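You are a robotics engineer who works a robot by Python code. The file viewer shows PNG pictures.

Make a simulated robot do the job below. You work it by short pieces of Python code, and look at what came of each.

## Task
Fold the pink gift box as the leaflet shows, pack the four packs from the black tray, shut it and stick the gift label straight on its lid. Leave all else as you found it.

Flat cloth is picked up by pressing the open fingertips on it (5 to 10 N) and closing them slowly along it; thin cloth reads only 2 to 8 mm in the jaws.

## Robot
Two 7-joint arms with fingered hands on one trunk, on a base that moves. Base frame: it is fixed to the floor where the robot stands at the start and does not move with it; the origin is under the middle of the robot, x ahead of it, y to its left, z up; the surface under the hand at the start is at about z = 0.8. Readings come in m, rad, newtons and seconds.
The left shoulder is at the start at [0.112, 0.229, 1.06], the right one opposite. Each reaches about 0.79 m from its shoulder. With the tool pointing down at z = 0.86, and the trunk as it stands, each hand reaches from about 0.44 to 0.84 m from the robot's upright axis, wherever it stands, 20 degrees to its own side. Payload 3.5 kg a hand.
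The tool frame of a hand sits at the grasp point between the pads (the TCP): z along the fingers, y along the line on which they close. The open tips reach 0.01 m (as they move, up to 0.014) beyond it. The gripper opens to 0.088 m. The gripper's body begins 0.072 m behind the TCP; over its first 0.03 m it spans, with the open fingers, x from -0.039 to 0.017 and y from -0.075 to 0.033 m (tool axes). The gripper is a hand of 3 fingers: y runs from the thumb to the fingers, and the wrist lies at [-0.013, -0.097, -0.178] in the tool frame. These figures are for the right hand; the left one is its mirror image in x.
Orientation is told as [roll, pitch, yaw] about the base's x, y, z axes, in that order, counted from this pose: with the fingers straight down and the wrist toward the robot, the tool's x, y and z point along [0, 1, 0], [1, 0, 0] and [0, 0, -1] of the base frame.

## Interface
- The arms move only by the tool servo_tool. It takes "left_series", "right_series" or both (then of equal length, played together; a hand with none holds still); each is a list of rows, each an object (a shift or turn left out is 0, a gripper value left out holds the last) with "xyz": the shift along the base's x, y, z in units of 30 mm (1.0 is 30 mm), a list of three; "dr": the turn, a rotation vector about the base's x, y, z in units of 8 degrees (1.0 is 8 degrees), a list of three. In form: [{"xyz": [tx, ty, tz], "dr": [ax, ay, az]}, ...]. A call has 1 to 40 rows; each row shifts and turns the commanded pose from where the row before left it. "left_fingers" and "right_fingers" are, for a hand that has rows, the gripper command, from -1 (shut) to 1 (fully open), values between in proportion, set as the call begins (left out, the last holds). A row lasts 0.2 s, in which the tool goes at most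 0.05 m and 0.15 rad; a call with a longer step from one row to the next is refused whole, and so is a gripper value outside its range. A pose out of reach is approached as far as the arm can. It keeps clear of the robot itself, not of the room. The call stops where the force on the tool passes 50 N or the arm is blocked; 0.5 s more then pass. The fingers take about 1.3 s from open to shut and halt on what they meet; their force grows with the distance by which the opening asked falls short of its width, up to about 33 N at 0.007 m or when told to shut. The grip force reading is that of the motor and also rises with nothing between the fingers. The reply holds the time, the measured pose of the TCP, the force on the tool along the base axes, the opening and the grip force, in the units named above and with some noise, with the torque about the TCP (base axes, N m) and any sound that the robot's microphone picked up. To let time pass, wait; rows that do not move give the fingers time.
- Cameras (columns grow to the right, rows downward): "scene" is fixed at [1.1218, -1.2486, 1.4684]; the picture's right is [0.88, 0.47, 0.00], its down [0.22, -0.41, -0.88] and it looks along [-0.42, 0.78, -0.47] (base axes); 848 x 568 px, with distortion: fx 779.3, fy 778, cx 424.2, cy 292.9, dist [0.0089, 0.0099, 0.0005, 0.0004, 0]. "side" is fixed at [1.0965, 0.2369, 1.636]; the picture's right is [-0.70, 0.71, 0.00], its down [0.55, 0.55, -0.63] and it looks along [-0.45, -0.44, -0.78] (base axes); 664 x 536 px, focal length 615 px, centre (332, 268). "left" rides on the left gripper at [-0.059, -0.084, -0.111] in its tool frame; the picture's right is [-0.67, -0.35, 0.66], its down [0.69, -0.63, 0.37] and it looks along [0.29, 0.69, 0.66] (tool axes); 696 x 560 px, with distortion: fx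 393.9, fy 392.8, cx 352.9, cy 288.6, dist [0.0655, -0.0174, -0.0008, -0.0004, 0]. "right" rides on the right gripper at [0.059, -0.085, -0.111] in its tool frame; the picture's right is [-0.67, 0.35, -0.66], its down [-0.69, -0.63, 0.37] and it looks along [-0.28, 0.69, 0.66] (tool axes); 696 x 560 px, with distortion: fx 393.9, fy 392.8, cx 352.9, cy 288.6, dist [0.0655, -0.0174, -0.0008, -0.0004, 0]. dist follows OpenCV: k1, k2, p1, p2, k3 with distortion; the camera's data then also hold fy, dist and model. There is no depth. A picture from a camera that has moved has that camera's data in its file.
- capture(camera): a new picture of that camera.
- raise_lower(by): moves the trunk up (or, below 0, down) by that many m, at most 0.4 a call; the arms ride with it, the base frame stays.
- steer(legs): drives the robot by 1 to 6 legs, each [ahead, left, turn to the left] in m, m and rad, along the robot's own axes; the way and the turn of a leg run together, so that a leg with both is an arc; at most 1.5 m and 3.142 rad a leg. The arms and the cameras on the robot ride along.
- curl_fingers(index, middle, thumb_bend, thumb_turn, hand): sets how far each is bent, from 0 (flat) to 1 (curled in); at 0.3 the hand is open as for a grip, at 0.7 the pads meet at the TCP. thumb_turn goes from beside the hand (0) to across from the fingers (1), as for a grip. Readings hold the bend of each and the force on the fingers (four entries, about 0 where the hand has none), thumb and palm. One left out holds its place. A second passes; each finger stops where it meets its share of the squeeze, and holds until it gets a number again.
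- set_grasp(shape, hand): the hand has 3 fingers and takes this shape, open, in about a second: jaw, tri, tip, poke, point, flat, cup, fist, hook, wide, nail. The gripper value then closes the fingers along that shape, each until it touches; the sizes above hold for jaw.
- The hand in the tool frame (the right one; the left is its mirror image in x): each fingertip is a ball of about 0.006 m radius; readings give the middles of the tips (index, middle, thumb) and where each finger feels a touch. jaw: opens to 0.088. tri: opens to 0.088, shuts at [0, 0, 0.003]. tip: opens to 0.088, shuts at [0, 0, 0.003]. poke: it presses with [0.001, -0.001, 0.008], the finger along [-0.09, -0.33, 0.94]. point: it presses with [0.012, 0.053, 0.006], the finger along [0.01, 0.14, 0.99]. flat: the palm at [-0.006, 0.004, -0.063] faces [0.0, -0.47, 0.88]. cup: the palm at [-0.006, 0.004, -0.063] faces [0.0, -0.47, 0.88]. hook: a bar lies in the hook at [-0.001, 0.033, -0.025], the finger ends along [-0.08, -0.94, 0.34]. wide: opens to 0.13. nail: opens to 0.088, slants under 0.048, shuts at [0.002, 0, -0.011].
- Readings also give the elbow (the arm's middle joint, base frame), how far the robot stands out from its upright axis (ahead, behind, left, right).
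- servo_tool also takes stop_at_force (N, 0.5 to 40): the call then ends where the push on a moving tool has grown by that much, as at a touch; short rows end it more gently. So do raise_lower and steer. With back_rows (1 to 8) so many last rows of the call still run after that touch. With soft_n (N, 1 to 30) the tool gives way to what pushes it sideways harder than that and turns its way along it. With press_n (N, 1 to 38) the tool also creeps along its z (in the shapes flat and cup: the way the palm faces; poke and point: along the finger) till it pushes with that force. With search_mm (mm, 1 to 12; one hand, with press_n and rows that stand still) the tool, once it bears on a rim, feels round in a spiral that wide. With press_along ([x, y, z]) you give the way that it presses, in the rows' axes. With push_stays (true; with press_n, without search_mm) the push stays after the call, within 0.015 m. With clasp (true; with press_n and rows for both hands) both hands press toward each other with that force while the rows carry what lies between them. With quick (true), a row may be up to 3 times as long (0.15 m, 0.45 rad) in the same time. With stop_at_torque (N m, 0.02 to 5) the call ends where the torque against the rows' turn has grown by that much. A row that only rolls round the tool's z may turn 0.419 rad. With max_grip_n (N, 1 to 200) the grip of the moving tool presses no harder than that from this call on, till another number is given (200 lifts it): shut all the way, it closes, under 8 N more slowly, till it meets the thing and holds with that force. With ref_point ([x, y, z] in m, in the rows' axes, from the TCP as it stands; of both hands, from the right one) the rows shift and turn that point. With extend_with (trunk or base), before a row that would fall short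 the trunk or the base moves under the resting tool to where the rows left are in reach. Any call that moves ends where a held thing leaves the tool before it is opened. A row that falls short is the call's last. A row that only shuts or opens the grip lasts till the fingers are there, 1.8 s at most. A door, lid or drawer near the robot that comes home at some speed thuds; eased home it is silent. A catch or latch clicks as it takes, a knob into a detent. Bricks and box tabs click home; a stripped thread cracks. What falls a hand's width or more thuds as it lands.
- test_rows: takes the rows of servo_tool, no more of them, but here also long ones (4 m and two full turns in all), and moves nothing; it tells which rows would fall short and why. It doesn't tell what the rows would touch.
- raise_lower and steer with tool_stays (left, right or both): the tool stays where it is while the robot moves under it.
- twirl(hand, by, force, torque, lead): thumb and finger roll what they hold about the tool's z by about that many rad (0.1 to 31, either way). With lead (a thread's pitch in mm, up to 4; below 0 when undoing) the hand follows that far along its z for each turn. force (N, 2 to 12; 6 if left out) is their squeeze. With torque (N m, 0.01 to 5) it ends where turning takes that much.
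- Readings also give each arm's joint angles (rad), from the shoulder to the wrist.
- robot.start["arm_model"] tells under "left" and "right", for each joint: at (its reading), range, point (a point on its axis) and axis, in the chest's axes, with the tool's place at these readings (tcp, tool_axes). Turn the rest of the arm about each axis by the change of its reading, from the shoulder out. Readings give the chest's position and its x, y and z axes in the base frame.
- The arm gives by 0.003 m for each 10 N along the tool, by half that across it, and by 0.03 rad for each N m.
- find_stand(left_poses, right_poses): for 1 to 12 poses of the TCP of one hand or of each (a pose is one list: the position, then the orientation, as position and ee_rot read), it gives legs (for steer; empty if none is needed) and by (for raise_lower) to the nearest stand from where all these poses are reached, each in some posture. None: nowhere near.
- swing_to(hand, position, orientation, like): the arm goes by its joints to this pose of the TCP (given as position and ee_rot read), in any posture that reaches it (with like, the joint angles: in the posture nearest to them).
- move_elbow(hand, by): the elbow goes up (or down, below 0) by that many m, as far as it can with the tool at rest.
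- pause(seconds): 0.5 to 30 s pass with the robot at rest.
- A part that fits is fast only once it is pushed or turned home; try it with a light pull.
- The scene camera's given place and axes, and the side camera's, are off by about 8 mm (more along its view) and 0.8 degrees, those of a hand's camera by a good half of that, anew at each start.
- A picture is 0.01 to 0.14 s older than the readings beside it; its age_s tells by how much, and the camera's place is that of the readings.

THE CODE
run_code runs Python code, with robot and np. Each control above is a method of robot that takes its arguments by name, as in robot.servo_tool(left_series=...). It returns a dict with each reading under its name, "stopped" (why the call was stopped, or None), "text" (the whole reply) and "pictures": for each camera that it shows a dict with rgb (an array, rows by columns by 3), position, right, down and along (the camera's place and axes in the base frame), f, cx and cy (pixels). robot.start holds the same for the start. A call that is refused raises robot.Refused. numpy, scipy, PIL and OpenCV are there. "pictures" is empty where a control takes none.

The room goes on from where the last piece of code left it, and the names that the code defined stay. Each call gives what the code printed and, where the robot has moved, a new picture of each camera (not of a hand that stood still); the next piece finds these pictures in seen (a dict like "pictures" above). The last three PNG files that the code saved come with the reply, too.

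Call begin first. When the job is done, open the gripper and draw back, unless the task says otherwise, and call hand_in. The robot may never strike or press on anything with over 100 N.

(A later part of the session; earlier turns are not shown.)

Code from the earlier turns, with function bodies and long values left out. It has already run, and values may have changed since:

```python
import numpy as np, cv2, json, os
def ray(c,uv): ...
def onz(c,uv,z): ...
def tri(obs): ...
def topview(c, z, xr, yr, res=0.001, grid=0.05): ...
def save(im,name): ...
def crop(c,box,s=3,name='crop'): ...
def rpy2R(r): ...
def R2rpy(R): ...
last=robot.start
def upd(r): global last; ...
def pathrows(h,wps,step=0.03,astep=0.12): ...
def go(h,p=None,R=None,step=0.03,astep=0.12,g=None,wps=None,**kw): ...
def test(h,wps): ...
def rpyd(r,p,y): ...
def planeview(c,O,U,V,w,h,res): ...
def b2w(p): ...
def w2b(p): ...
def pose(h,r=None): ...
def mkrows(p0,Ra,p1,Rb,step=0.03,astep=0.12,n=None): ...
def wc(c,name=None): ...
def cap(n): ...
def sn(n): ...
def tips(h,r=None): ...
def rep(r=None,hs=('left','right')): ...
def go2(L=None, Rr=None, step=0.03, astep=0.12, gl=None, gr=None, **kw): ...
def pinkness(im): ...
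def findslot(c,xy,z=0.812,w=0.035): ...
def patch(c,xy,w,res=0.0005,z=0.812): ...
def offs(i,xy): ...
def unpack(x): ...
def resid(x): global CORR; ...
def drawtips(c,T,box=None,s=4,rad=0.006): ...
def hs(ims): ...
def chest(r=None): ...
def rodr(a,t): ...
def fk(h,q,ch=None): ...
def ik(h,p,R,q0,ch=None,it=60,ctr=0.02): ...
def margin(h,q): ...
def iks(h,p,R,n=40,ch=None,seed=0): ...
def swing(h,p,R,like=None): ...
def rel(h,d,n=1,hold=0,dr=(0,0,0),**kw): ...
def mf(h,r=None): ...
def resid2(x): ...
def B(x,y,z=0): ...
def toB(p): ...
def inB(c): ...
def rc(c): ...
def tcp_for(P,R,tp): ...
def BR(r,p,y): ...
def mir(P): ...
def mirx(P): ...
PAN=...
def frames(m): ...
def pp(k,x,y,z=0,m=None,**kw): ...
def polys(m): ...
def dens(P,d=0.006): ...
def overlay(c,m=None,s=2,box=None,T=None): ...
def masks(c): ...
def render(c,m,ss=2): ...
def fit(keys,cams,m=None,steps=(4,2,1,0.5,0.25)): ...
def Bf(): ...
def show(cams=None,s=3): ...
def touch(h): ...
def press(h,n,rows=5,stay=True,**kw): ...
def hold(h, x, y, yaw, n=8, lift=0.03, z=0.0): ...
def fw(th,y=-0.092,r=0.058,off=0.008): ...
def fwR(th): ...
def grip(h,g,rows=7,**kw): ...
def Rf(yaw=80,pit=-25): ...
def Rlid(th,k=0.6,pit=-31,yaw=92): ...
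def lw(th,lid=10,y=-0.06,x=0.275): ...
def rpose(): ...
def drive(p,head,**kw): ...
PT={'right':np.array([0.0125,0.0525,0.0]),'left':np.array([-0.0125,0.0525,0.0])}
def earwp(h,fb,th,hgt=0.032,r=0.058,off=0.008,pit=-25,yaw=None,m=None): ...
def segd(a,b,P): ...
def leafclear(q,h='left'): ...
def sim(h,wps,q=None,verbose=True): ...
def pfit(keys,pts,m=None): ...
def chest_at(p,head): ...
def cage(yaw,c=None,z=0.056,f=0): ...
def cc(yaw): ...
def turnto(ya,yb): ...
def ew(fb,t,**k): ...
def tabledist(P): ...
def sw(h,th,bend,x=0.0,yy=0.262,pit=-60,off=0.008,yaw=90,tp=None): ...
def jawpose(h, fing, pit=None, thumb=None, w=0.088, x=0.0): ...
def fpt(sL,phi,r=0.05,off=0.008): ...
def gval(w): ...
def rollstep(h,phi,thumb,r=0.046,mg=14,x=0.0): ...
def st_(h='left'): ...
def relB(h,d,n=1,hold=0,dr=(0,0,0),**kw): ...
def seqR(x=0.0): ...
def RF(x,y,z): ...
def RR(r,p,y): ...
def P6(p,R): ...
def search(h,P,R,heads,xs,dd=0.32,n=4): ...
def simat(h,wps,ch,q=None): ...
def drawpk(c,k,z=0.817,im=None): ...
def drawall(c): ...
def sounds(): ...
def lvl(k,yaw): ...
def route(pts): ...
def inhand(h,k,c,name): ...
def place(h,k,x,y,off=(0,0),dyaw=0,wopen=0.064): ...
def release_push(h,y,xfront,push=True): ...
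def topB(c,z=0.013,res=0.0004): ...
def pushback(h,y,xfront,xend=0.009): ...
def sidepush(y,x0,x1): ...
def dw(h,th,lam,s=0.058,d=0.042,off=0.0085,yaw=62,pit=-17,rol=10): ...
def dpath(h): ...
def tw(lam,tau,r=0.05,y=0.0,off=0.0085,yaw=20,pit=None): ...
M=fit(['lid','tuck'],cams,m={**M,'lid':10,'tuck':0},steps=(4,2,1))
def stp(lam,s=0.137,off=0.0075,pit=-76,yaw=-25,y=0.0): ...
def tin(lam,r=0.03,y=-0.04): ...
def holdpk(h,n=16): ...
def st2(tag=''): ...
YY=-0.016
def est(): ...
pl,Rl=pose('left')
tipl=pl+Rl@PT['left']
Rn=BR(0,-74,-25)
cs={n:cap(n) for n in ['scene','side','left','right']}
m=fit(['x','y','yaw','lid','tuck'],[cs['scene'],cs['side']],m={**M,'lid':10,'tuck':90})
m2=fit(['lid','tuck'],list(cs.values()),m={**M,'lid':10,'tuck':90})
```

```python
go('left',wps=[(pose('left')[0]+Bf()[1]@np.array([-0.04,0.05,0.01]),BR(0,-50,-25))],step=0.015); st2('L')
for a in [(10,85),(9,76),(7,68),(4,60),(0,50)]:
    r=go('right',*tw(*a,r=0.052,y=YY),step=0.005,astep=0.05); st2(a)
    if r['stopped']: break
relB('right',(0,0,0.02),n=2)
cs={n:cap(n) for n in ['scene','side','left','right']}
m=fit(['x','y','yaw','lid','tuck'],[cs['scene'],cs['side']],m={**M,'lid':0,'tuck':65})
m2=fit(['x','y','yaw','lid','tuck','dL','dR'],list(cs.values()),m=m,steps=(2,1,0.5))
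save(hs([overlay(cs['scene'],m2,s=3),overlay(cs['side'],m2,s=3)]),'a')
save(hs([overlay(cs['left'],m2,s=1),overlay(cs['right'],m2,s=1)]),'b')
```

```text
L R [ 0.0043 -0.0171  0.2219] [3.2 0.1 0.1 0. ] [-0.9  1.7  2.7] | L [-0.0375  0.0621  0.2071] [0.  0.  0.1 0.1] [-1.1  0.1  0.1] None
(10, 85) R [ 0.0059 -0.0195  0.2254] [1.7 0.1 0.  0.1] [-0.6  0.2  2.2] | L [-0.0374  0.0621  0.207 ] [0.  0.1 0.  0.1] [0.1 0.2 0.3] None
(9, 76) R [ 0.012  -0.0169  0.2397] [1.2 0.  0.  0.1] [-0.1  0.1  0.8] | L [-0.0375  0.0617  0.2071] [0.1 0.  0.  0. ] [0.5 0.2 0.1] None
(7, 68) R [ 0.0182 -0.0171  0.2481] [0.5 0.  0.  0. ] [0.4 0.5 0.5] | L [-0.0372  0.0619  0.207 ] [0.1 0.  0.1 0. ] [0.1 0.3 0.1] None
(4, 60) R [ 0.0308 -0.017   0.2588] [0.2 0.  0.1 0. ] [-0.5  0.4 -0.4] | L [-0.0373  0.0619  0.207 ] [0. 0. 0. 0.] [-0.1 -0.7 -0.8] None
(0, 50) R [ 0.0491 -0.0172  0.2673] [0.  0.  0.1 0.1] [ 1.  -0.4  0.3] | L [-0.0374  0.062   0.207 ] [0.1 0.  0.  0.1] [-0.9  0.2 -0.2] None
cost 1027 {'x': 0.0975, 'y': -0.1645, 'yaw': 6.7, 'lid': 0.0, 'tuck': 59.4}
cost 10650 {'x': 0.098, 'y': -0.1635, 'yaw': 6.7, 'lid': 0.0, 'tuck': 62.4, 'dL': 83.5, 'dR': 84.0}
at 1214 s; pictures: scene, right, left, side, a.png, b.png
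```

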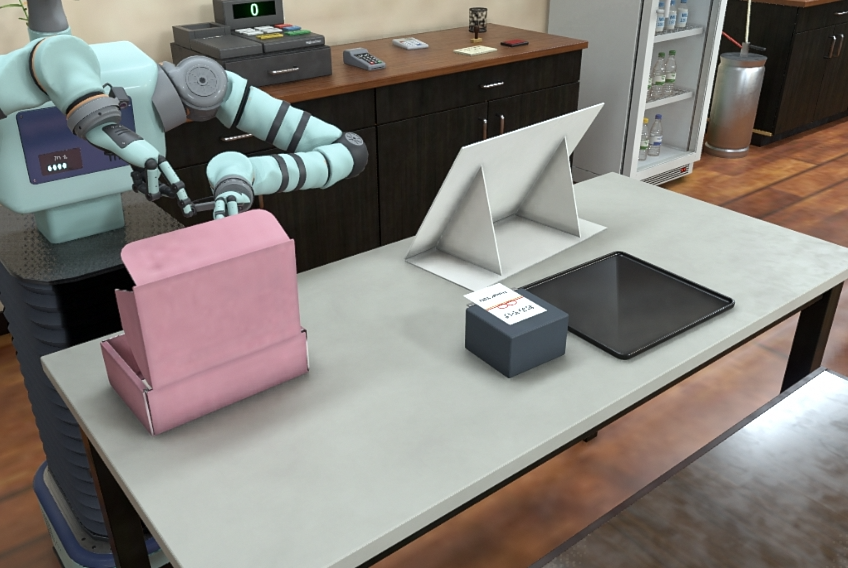

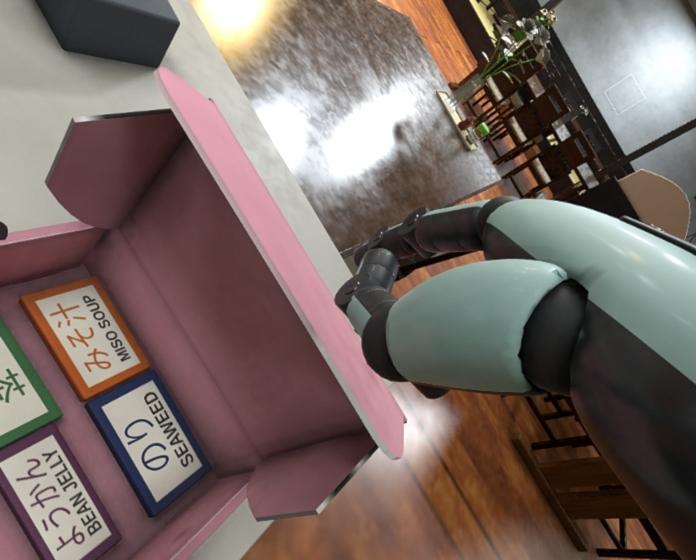

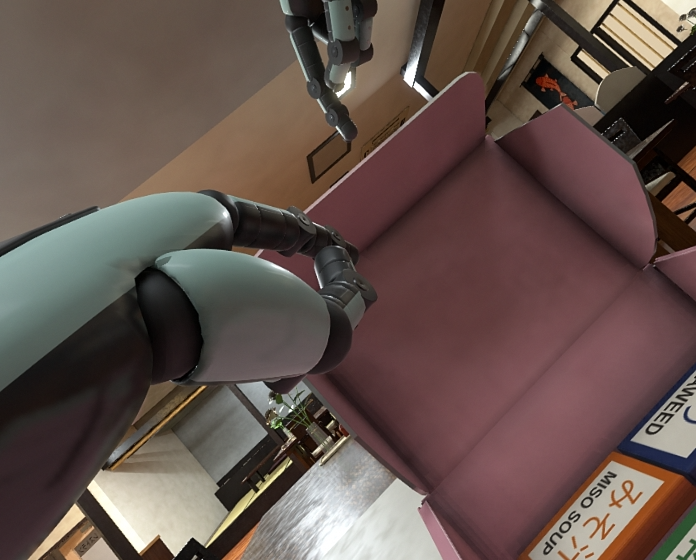

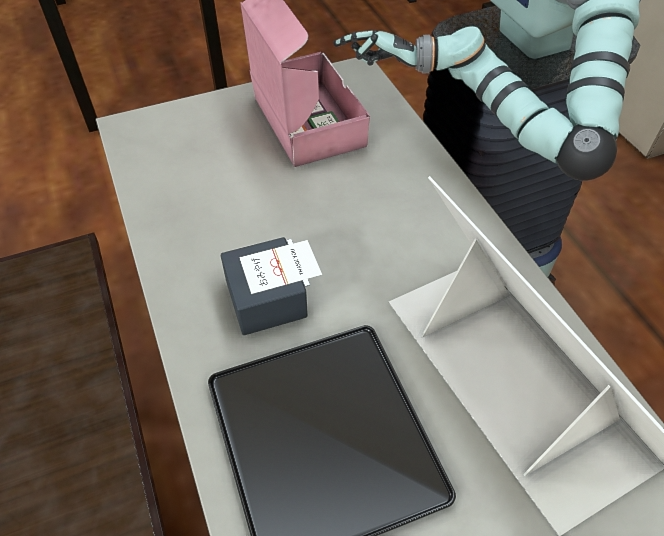

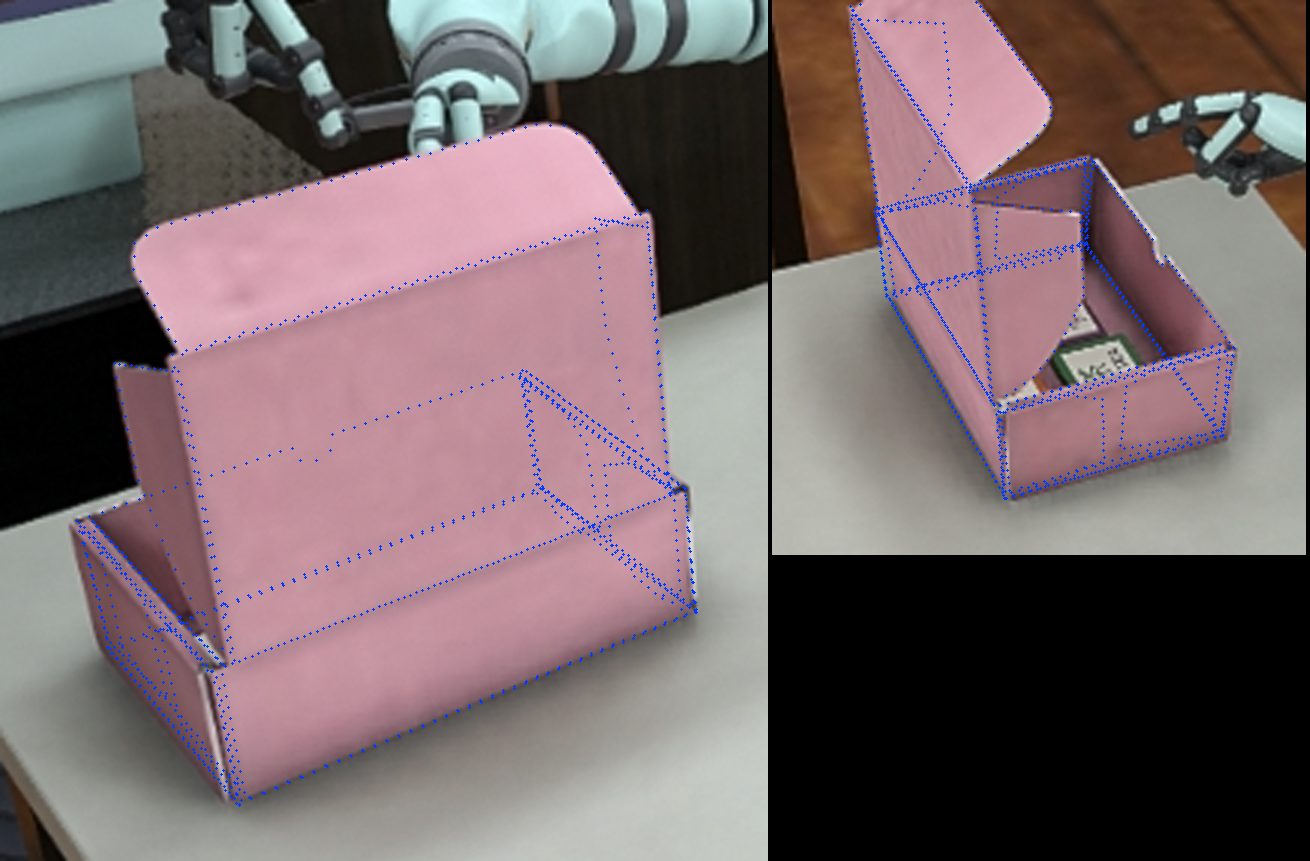

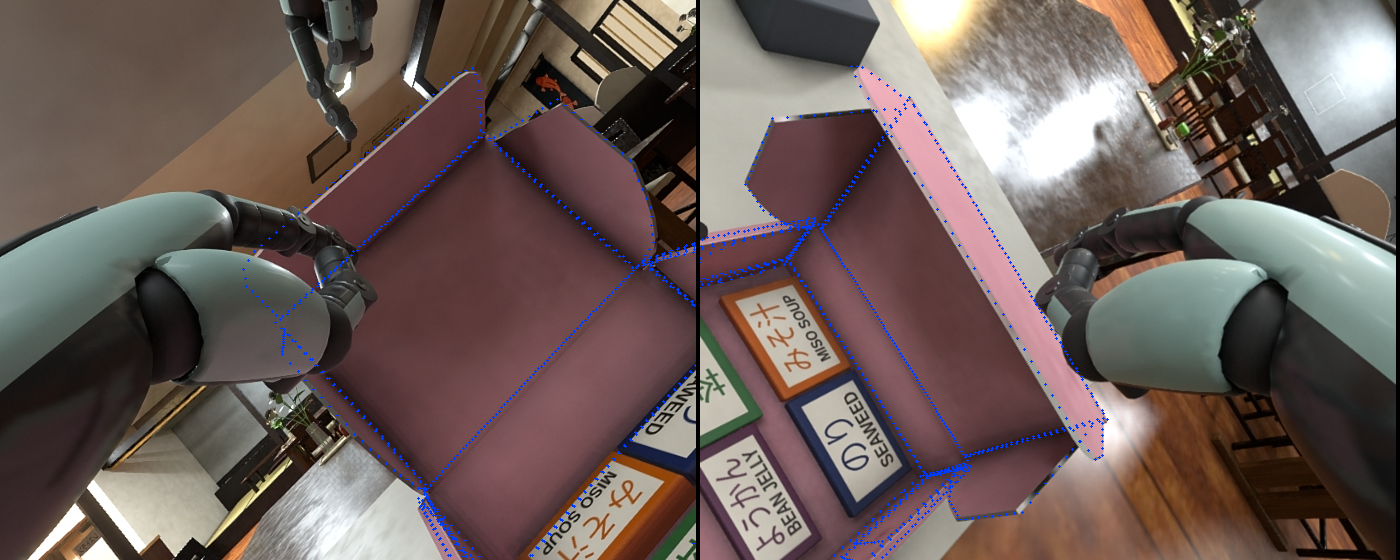

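```python
M.update(x=0.0970,y=-0.1638,yaw=6.7,lid=0,tuck=61,dL=86,dR=86)
for k in ['front','back','lid','tuck','dL','sL','tL','rL']: print(k,PAN[k][:3],np.round(PAN[k][3],4).tolist())
for l,t in [(60,97),(65,97),(68,97),(70,97),(72,97),(75,97),(80,95),(85,92),(90,90),(70,90),(70,105)]:
    print(l,t,'crease',toB(pp('tuck',0.31,0,-0.002,lid=l,tuck=t)).round(4),'tip out',toB(pp('tuck',0.376,0,-0.002,lid=l,tuck=t)).round(4))
print('front top inner',toB(pp('front',-0.1535,0.05,0)).round(4))
Rv=BR(0,-20,-50)
q=simat('left',[(B(-0.10,0.16,0.20),BR(0,-30,-35)),(B(-0.05,0.20,0.16),Rv)],chest())
for yw in (-70,-90):
    print('brace',yw); Rb=BR(0,0,yw)
    simat('left',[(B(0.03,0.2,0.13),BR(0,0,-60)),(B(0.11,0.17,0.10),Rb),(B(0.11,0.07,0.04),Rb),(B(0.091,0.07,0.035),Rb)],chest(),q)
```

```text
front ('base', (-0.08, 0), (0, 1, 0)) [[-0.08, -0.121], [-0.08, 0.121], [-0.153, 0.121], [-0.153, 0.011], [-0.145, 0.008], [-0.142, 0.0], [-0.145, -0.008], [-0.153, -0.011], [-0.153, -0.121]]
back ('base', (0.081, 0), (0, -1, 0)) [[0.081, -0.121], [0.081, 0.121], [0.155, 0.121], [0.155, -0.121]]
lid ('back', (0.155, 0), (0, -1, 0)) [[0.155, -0.112], [0.155, 0.112], [0.31, 0.112], [0.31, -0.112]]
tuck ('lid', (0.31, 0), (0, -1, 0)) [[0.31, -0.108], [0.31, 0.108], [0.358, 0.108], [0.371, 0.102], [0.376, 0.09], [0.376, -0.09], [0.371, -0.102], [0.358, -0.108]]
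dL ('lid', (0, 0.112), (1, 0, 0)) [[0.157, 0.112], [0.158, 0.122], [0.168, 0.141], [0.19, 0.16], [0.222, 0.176], [0.281, 0.176], [0.302, 0.112]]
sL ('base', (0, 0.122), (1, 0, 0)) [[-0.081, 0.122], [-0.081, 0.196], [0.081, 0.196], [0.081, 0.122]]
tL ('sL', (0, 0.196), (1, 0, 0)) [[-0.078, 0.196], [-0.078, 0.203], [0.078, 0.203], [0.078, 0.196]]
rL ('tL', (0, 0.203), (1, 0, 0)) [[-0.078, 0.203], [-0.075, 0.276], [-0.058, 0.276], [-0.056, 0.279], [-0.028, 0.279], [-0.026, 0.276], [0.026, 0.276], [0.028, 0.279], [0.056, 0.279], [0.058, 0.276], [0.075, 0.276], [0.078, 0.203]]
60 97 crease [-0.0515 -0.      0.1532] tip out [-0.0783 -0.      0.0929]
65 97 crease [-0.058  -0.      0.1413] tip out [-0.0795 -0.      0.0789]
68 97 crease [-0.0613 -0.      0.1338] tip out [-0.0795 -0.      0.0704]
70 97 crease [-0.0634 -0.      0.1288] tip out [-0.0794  0.      0.0647]
72 97 crease [-0.0652 -0.      0.1237] tip out [-0.079  -0.      0.0591]
75 97 crease [-0.0677 -0.      0.1159] tip out [-0.078   0.      0.0507]
80 95 crease [-0.0709  0.      0.1027] tip out [-0.0778  0.      0.037 ]
85 92 crease [-0.0729  0.      0.0893] tip out [-0.0775  0.      0.0234]
90 90 crease [-0.0737 -0.      0.0757] tip out [-0.0748  0.      0.0097]
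70 90 crease [-0.0633  0.      0.1289] tip out [-0.087  -0.      0.0673]
70 105 crease [-0.0634  0.      0.1286] tip out [-0.0703  0.      0.063 ]
front top inner [-0.0854  0.05    0.0723]
[ 0.63  1.43 -0.42  2.48  0.9  -0.9   1.19] e0.032 d0.245 elb [-0.32  0.32  1.08] wr [-0.15  0.09  1.11] leaf 0.179 zmin 1.00
[ 0.87  1.51 -0.73  2.15  1.68 -0.59  0.15] e0.000 d0.331 elb [-0.31  0.32  1.12] wr [-0.08  0.14  1.1 ] leaf 0.154 zmin 1.09
brace -70
[ 1.23  1.14 -0.93  1.61  2.03 -1.21 -0.05] e0.000 d0.449 elb [-0.2   0.26  1.1 ] wr [0.06 0.12 1.11] leaf 0.111 zmin 1.10
[ 1.35  0.78 -0.92  1.    2.17 -1.39 -0.46] e0.000 d0.543 elb [-0.13  0.18  1.07] wr [0.15 0.11 1.08] leaf 0.104 zmin 1.07
[ 1.36  0.54 -0.99  0.87  2.   -1.21 -0.45] e0.000 d0.556 elb [-0.1   0.11  1.05] wr [0.17 0.01 1.02] leaf 0.123 zmin 1.05
[ 1.32  0.6  -1.02  1.03  1.96 -1.17 -0.37] e0.000 d0.539 elb [-0.11  0.13  1.04] wr [0.15 0.01 1.02] leaf 0.157 zmin 1.04
brace -90
[ 1.23  1.14 -0.93  1.61  2.03 -1.21 -0.05] e0.000 d0.449 elb [-0.2   0.26  1.1 ] wr [0.06 0.12 1.11] leaf 0.111 zmin 1.10
[ 1.45  0.62 -0.89  0.62  2.39 -1.73 -0.82] e0.000 d0.577 elb [-0.1   0.13  1.08] wr [0.19 0.12 1.08] leaf 0.101 zmin 1.08
[ 1.5   0.32 -0.93  0.33  2.28 -1.55 -0.96] e0.000 d0.589 elb [-0.08  0.04  1.07] wr [0.2  0.02 1.02] leaf 0.145 zmin 1.07
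[ 1.39  0.46 -0.97  0.69  2.23 -1.46 -0.8 ] e0.000 d0.572 elb [-0.1   0.09  1.05] wr [0.18 0.01 1.02] leaf 0.189 zmin 1.05
at 1214 s; pictures: none, as the robot has not moved
```

```python
go('left',wps=[(B(-0.06,0.13,0.20),BR(0,-30,-35)),(B(-0.04,0.20,0.17),Rv)],step=0.02)
grip('left',1,3); upd(robot.set_grasp(shape='jaw',hand='left'))
rep(hs=['left'])
def tw2(l,t,r=0.045,off=0.0085): return tw(l,t,r=r,y=0.0,off=off,pit=np.interp(l+t,[60,100,130],[-6,-18,-28]))
go('right',*tw2(0,61,off=0.02),step=0.015)
for a in [(0,62),(4,72),(10,79),(20,78),(30,76)]:
    r=go('right',*tw2(*a),step=0.008,astep=0.05); st2(a)
    if r['stopped']: break
cs={n:cap(n) for n in ['scene','side','left','right']}
m=fit(['x','y','yaw','lid','tuck'],[cs['scene'],cs['side']],m={**M,'lid':30,'tuck':72})
save(hs([overlay(cs['scene'],m,s=3),overlay(cs['side'],m,s=3)]),'a')
```

```text
t 1218.0 stopped None
left [0.034  0.0304 0.9748] [ -0.1 -20.3 -42.7] F [ 0.1 -0.6  0.2] w 0.0823 g 0.1 ff [0.0, 0.1, 0.0, 0.0, 0.1, 0.0] elb [-0.3   0.3   1.18]
  > stops so far: 1
(0, 62) R [ 0.0484 -0.0005  0.2562] [0.1 0.1 0.  0.1] [ 0.2 -0.2 -0.1] | L [-0.0136  0.1608  0.1859] [0.  0.  0.  0.1] [ 0.3 -0.7 -0.4] None
(4, 72) R [ 0.0358 -0.0013  0.2469] [0.8 0.1 0.  0. ] [0.1 0.5 0.9] | L [-0.0136  0.1608  0.1857] [0.  0.  0.  0.1] [-0.3  0.7 -0.3] None
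(10, 79) R [ 0.0138 -0.0032  0.237 ] [1.4 0.  0.  0. ] [0.3 0.3 1.7] | L [-0.0137  0.161   0.1859] [0.  0.  0.1 0. ] [0.  0.4 0.1] None
(20, 78) R [-0.0138 -0.0004  0.2203] [1.9 0.1 0.  0.1] [-0.5 -0.4  1.2] | L [-0.0137  0.1606  0.1859] [0.  0.1 0.1 0.1] [-0.4  0.2  0.7] None
(30, 76) R [-0.0371 -0.002   0.2058] [1.6 0.1 0.  0. ] [ 0.7 -1.7  1.8] | L [-0.0136  0.1607  0.1858] [0.1 0.  0.  0. ] [ 0.2 -0.6  0.3] None
cost 1002 {'x': 0.0975, 'y': -0.1651, 'yaw': 6.6, 'lid': 28.1, 'tuck': 70.5}
at 1225 s; pictures: scene, right, left, side, a.png
```

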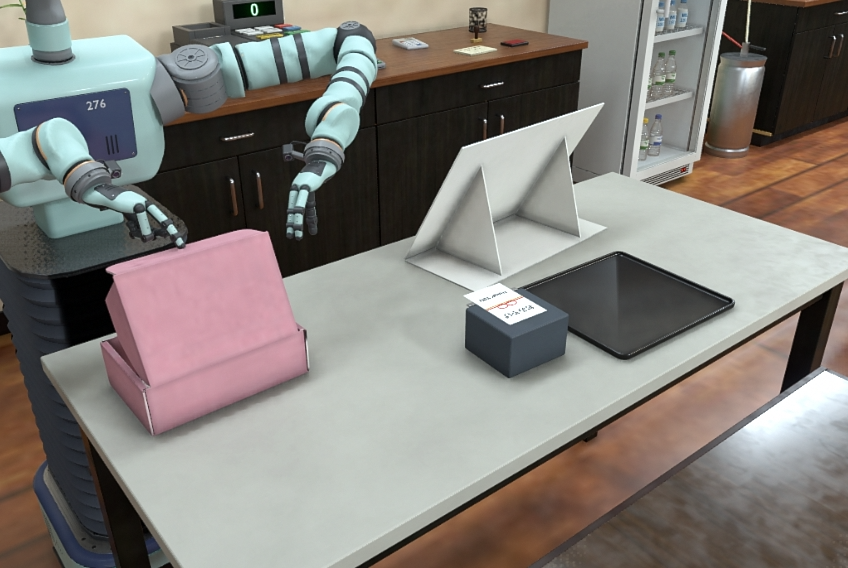

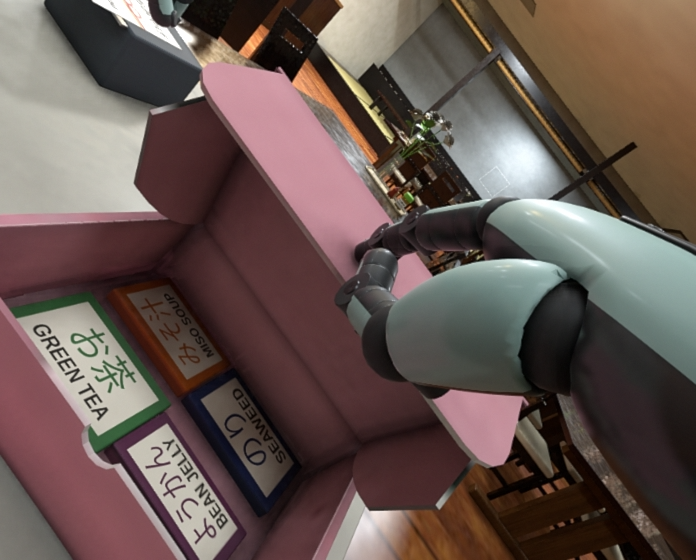

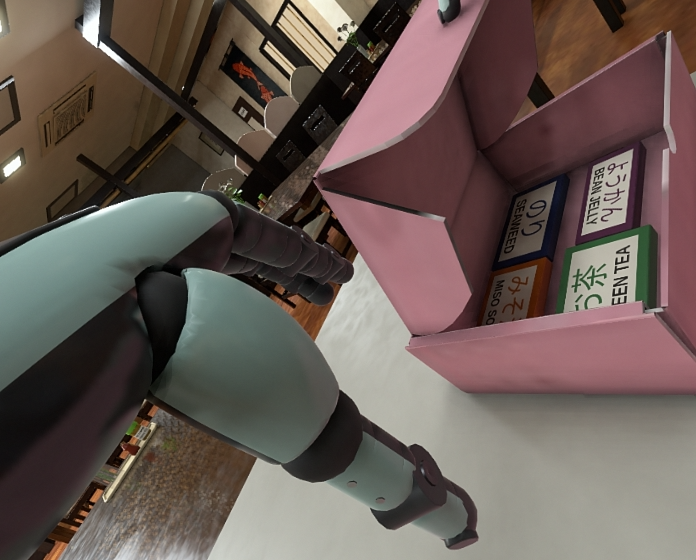

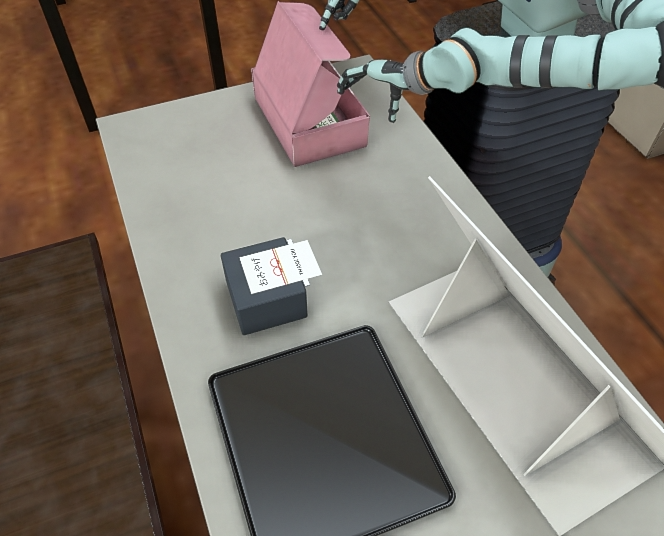

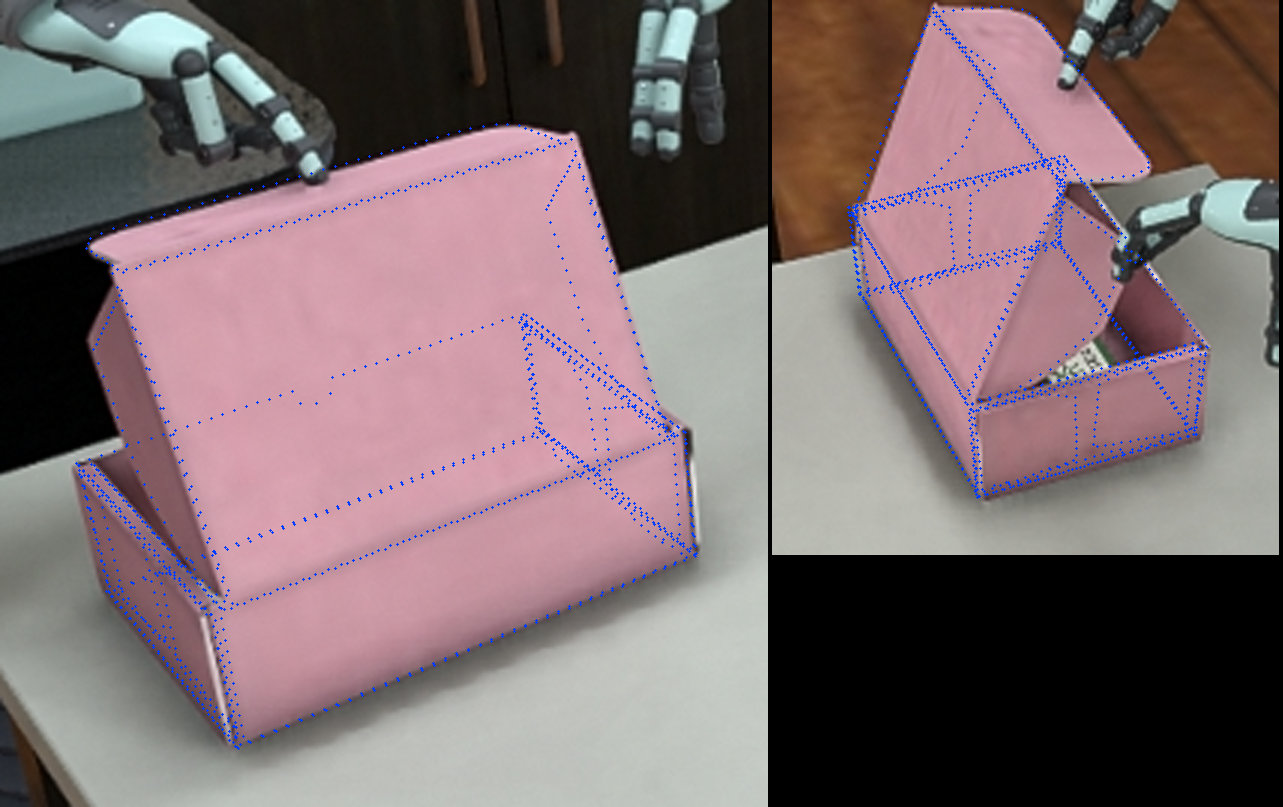

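```python
for a in [(36,75),(42,74),(48,73),(53,73)]:
    r=go('right',*tw2(*a),step=0.006,astep=0.05); st2(a)
    if r['stopped'] or last['right_finger forces'][0]>4.5: break
cs={n:cap(n) for n in ['scene','side','left','right']}
m=fit(['x','y','yaw','lid','tuck'],[cs['scene'],cs['side']],m={**M,'lid':50,'tuck':70})
save(hs([crop(cs['scene'],(80,220,330,450),3,None),crop(cs['side'],(230,0,400,180),4,None)]),'a')
save(crop(cs['left'],(330,0,696,450),2,None),'b')
```

```text
(36, 75) R [-0.0527  0.0004  0.1923] [1.8 0.1 0.1 0.1] [-0.3 -0.6  2. ] | L [-0.0137  0.1606  0.1859] [0.  0.1 0.  0. ] [ 0.   0.5 -0.7] None
(42, 74) R [-0.0624 -0.0009  0.1777] [2.7 0.  0.1 0.1] [-0.6  1.   2.9] | L [-0.0139  0.1609  0.186 ] [0.  0.  0.  0.1] [ 0.3 -1.1  0.1] None
(48, 73) R [-0.0735 -0.0006  0.1628] [2.2 0.  0.  0. ] [-0.1 -0.   2.5] | L [-0.0139  0.1607  0.1861] [0.  0.2 0.1 0. ] [0.5 0.4 0.6] None
(53, 73) R [-0.0806 -0.0022  0.1509] [2.4 0.  0.  0. ] [-1.2  0.2  2.8] | L [-0.0139  0.1608  0.1861] [0.  0.  0.1 0. ] [ 0.1 -0.9  0.5] None
cost 1006 {'x': 0.0963, 'y': -0.1658, 'yaw': 6.7, 'lid': 43.6, 'tuck': 79.4}
at 1230 s; pictures: scene, right, side, a.png, b.png
```

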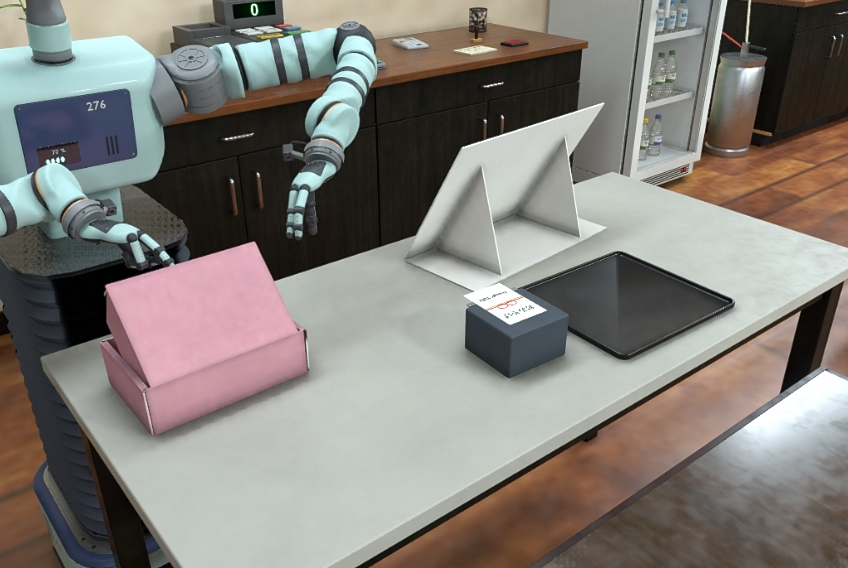

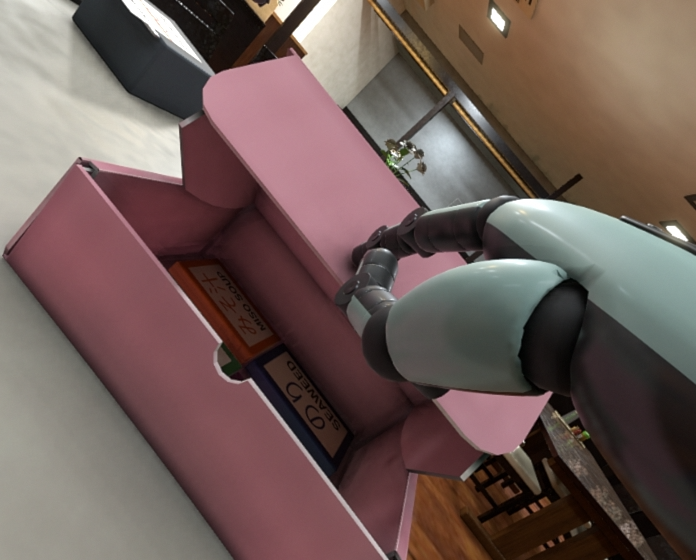

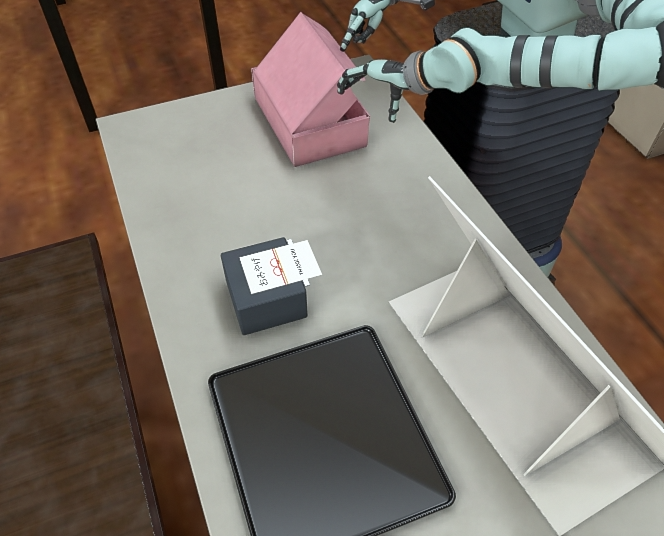

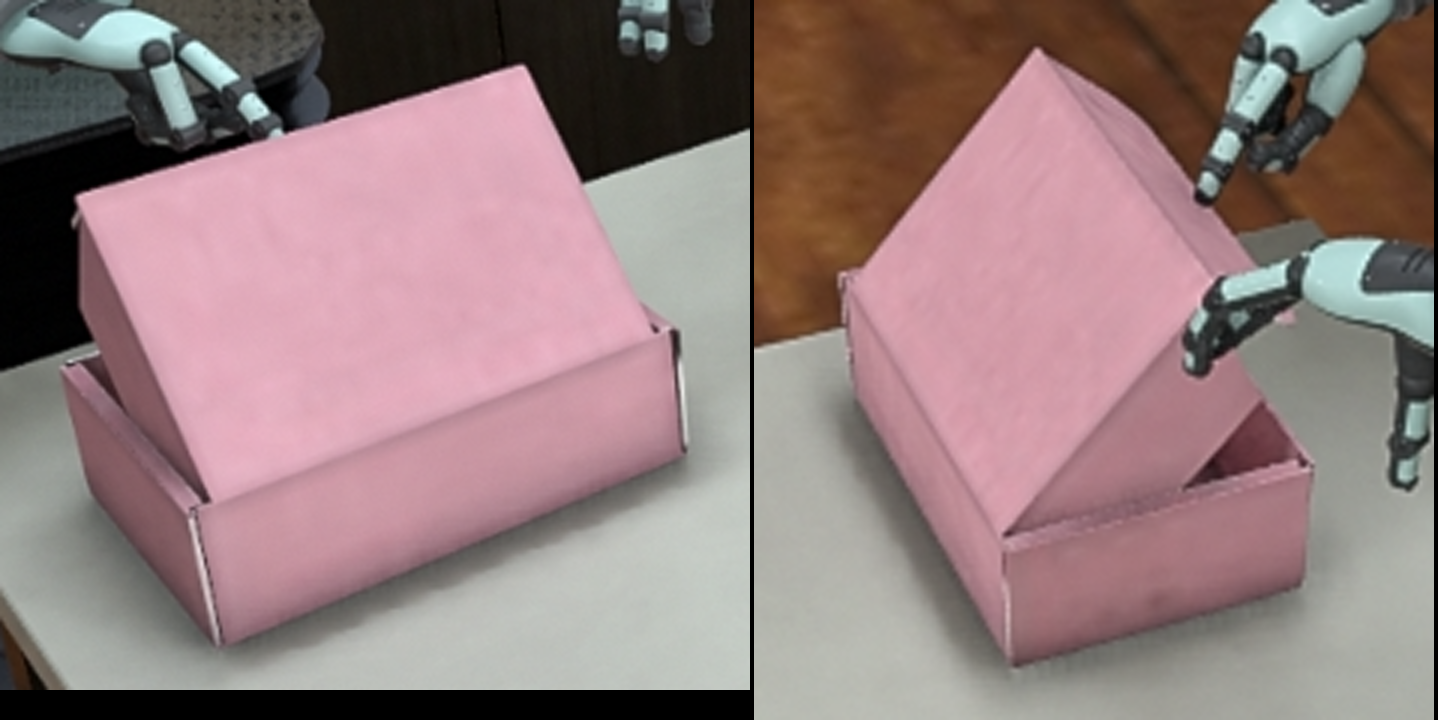

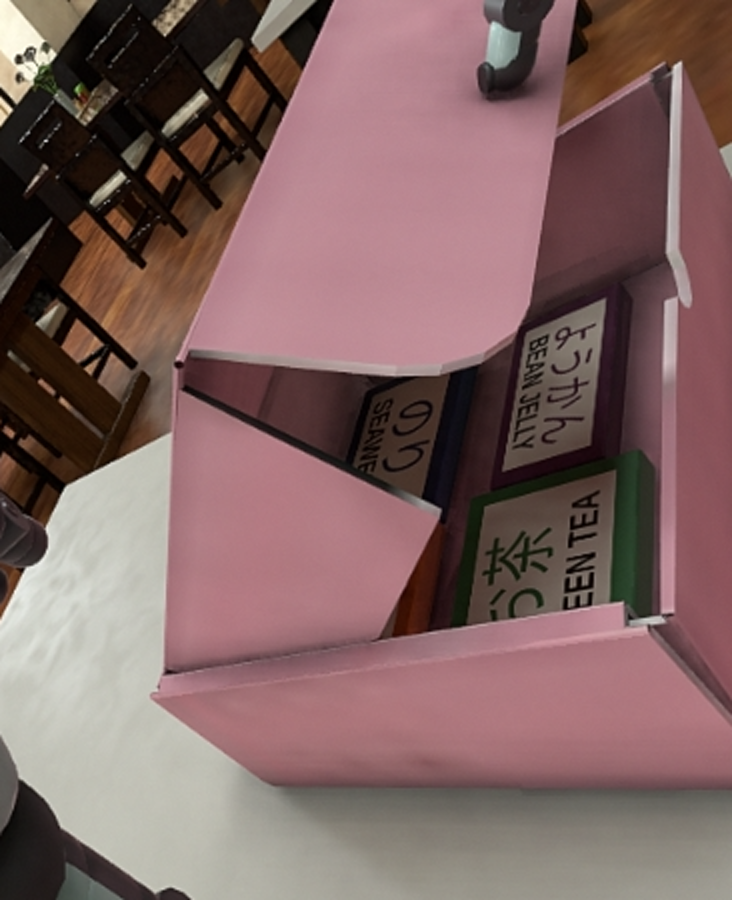

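```python
for d in [(0,0,0.012),(0.002,0,0.012),(0.004,0,0.012),(0.004,0,0.015),(0,0,0.02)]:
    relB('right',d,n=3); st2()
relB('right',(0,0,0.04),n=2)
cs={n:cap(n) for n in ['scene','side','left','right']}
m=fit(['x','y','yaw','lid','tuck'],list(cs.values()),m={**M,'lid':35,'tuck':62},steps=(2,1,0.5))
save(hs([overlay(cs['scene'],m,s=3),overlay(cs['side'],m,s=3)]),'a')
save(hs([overlay(cs['left'],m,s=1),overlay(cs['right'],m,s=1)]),'b')
```

```text
R [-0.0802 -0.0008  0.1625] [1.9 0.  0.1 0.1] [-0.8 -0.3  1.7] | L [-0.0138  0.1608  0.186 ] [0. 0. 0. 0.] [ 0.3 -0.3  0.9] None
 R [-0.0775 -0.002   0.1732] [0.9 0.  0.  0. ] [-0.3 -0.   0.9] | L [-0.0135  0.1608  0.1857] [0. 0. 0. 0.] [ 0.   0.2 -0.2] None
 R [-0.0732  0.0003  0.1855] [0.7 0.  0.2 0. ] [-0.9 -0.   0.7] | L [-0.0136  0.1608  0.1858] [0.  0.1 0.  0.1] [-0.5  0.8 -0.8] None
 R [-0.0702 -0.002   0.2003] [0.1 0.1 0.  0.1] [0.7 0.2 0.9] | L [-0.0137  0.1608  0.1859] [0.  0.  0.1 0. ] [-0.2  0.  -0.5] None
 R [-0.0706 -0.0015  0.2191] [0.1 0.  0.  0. ] [-0.1  0.6  0. ] | L [-0.0137  0.1607  0.1857] [0.  0.  0.1 0.1] [0.1 0.7 0.2] None
cost 8512 {'x': 0.095, 'y': -0.1638, 'yaw': 6.1, 'lid': 29.0, 'tuck': 56.8}
at 1236 s; pictures: scene, right, side, a.png, b.png
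```

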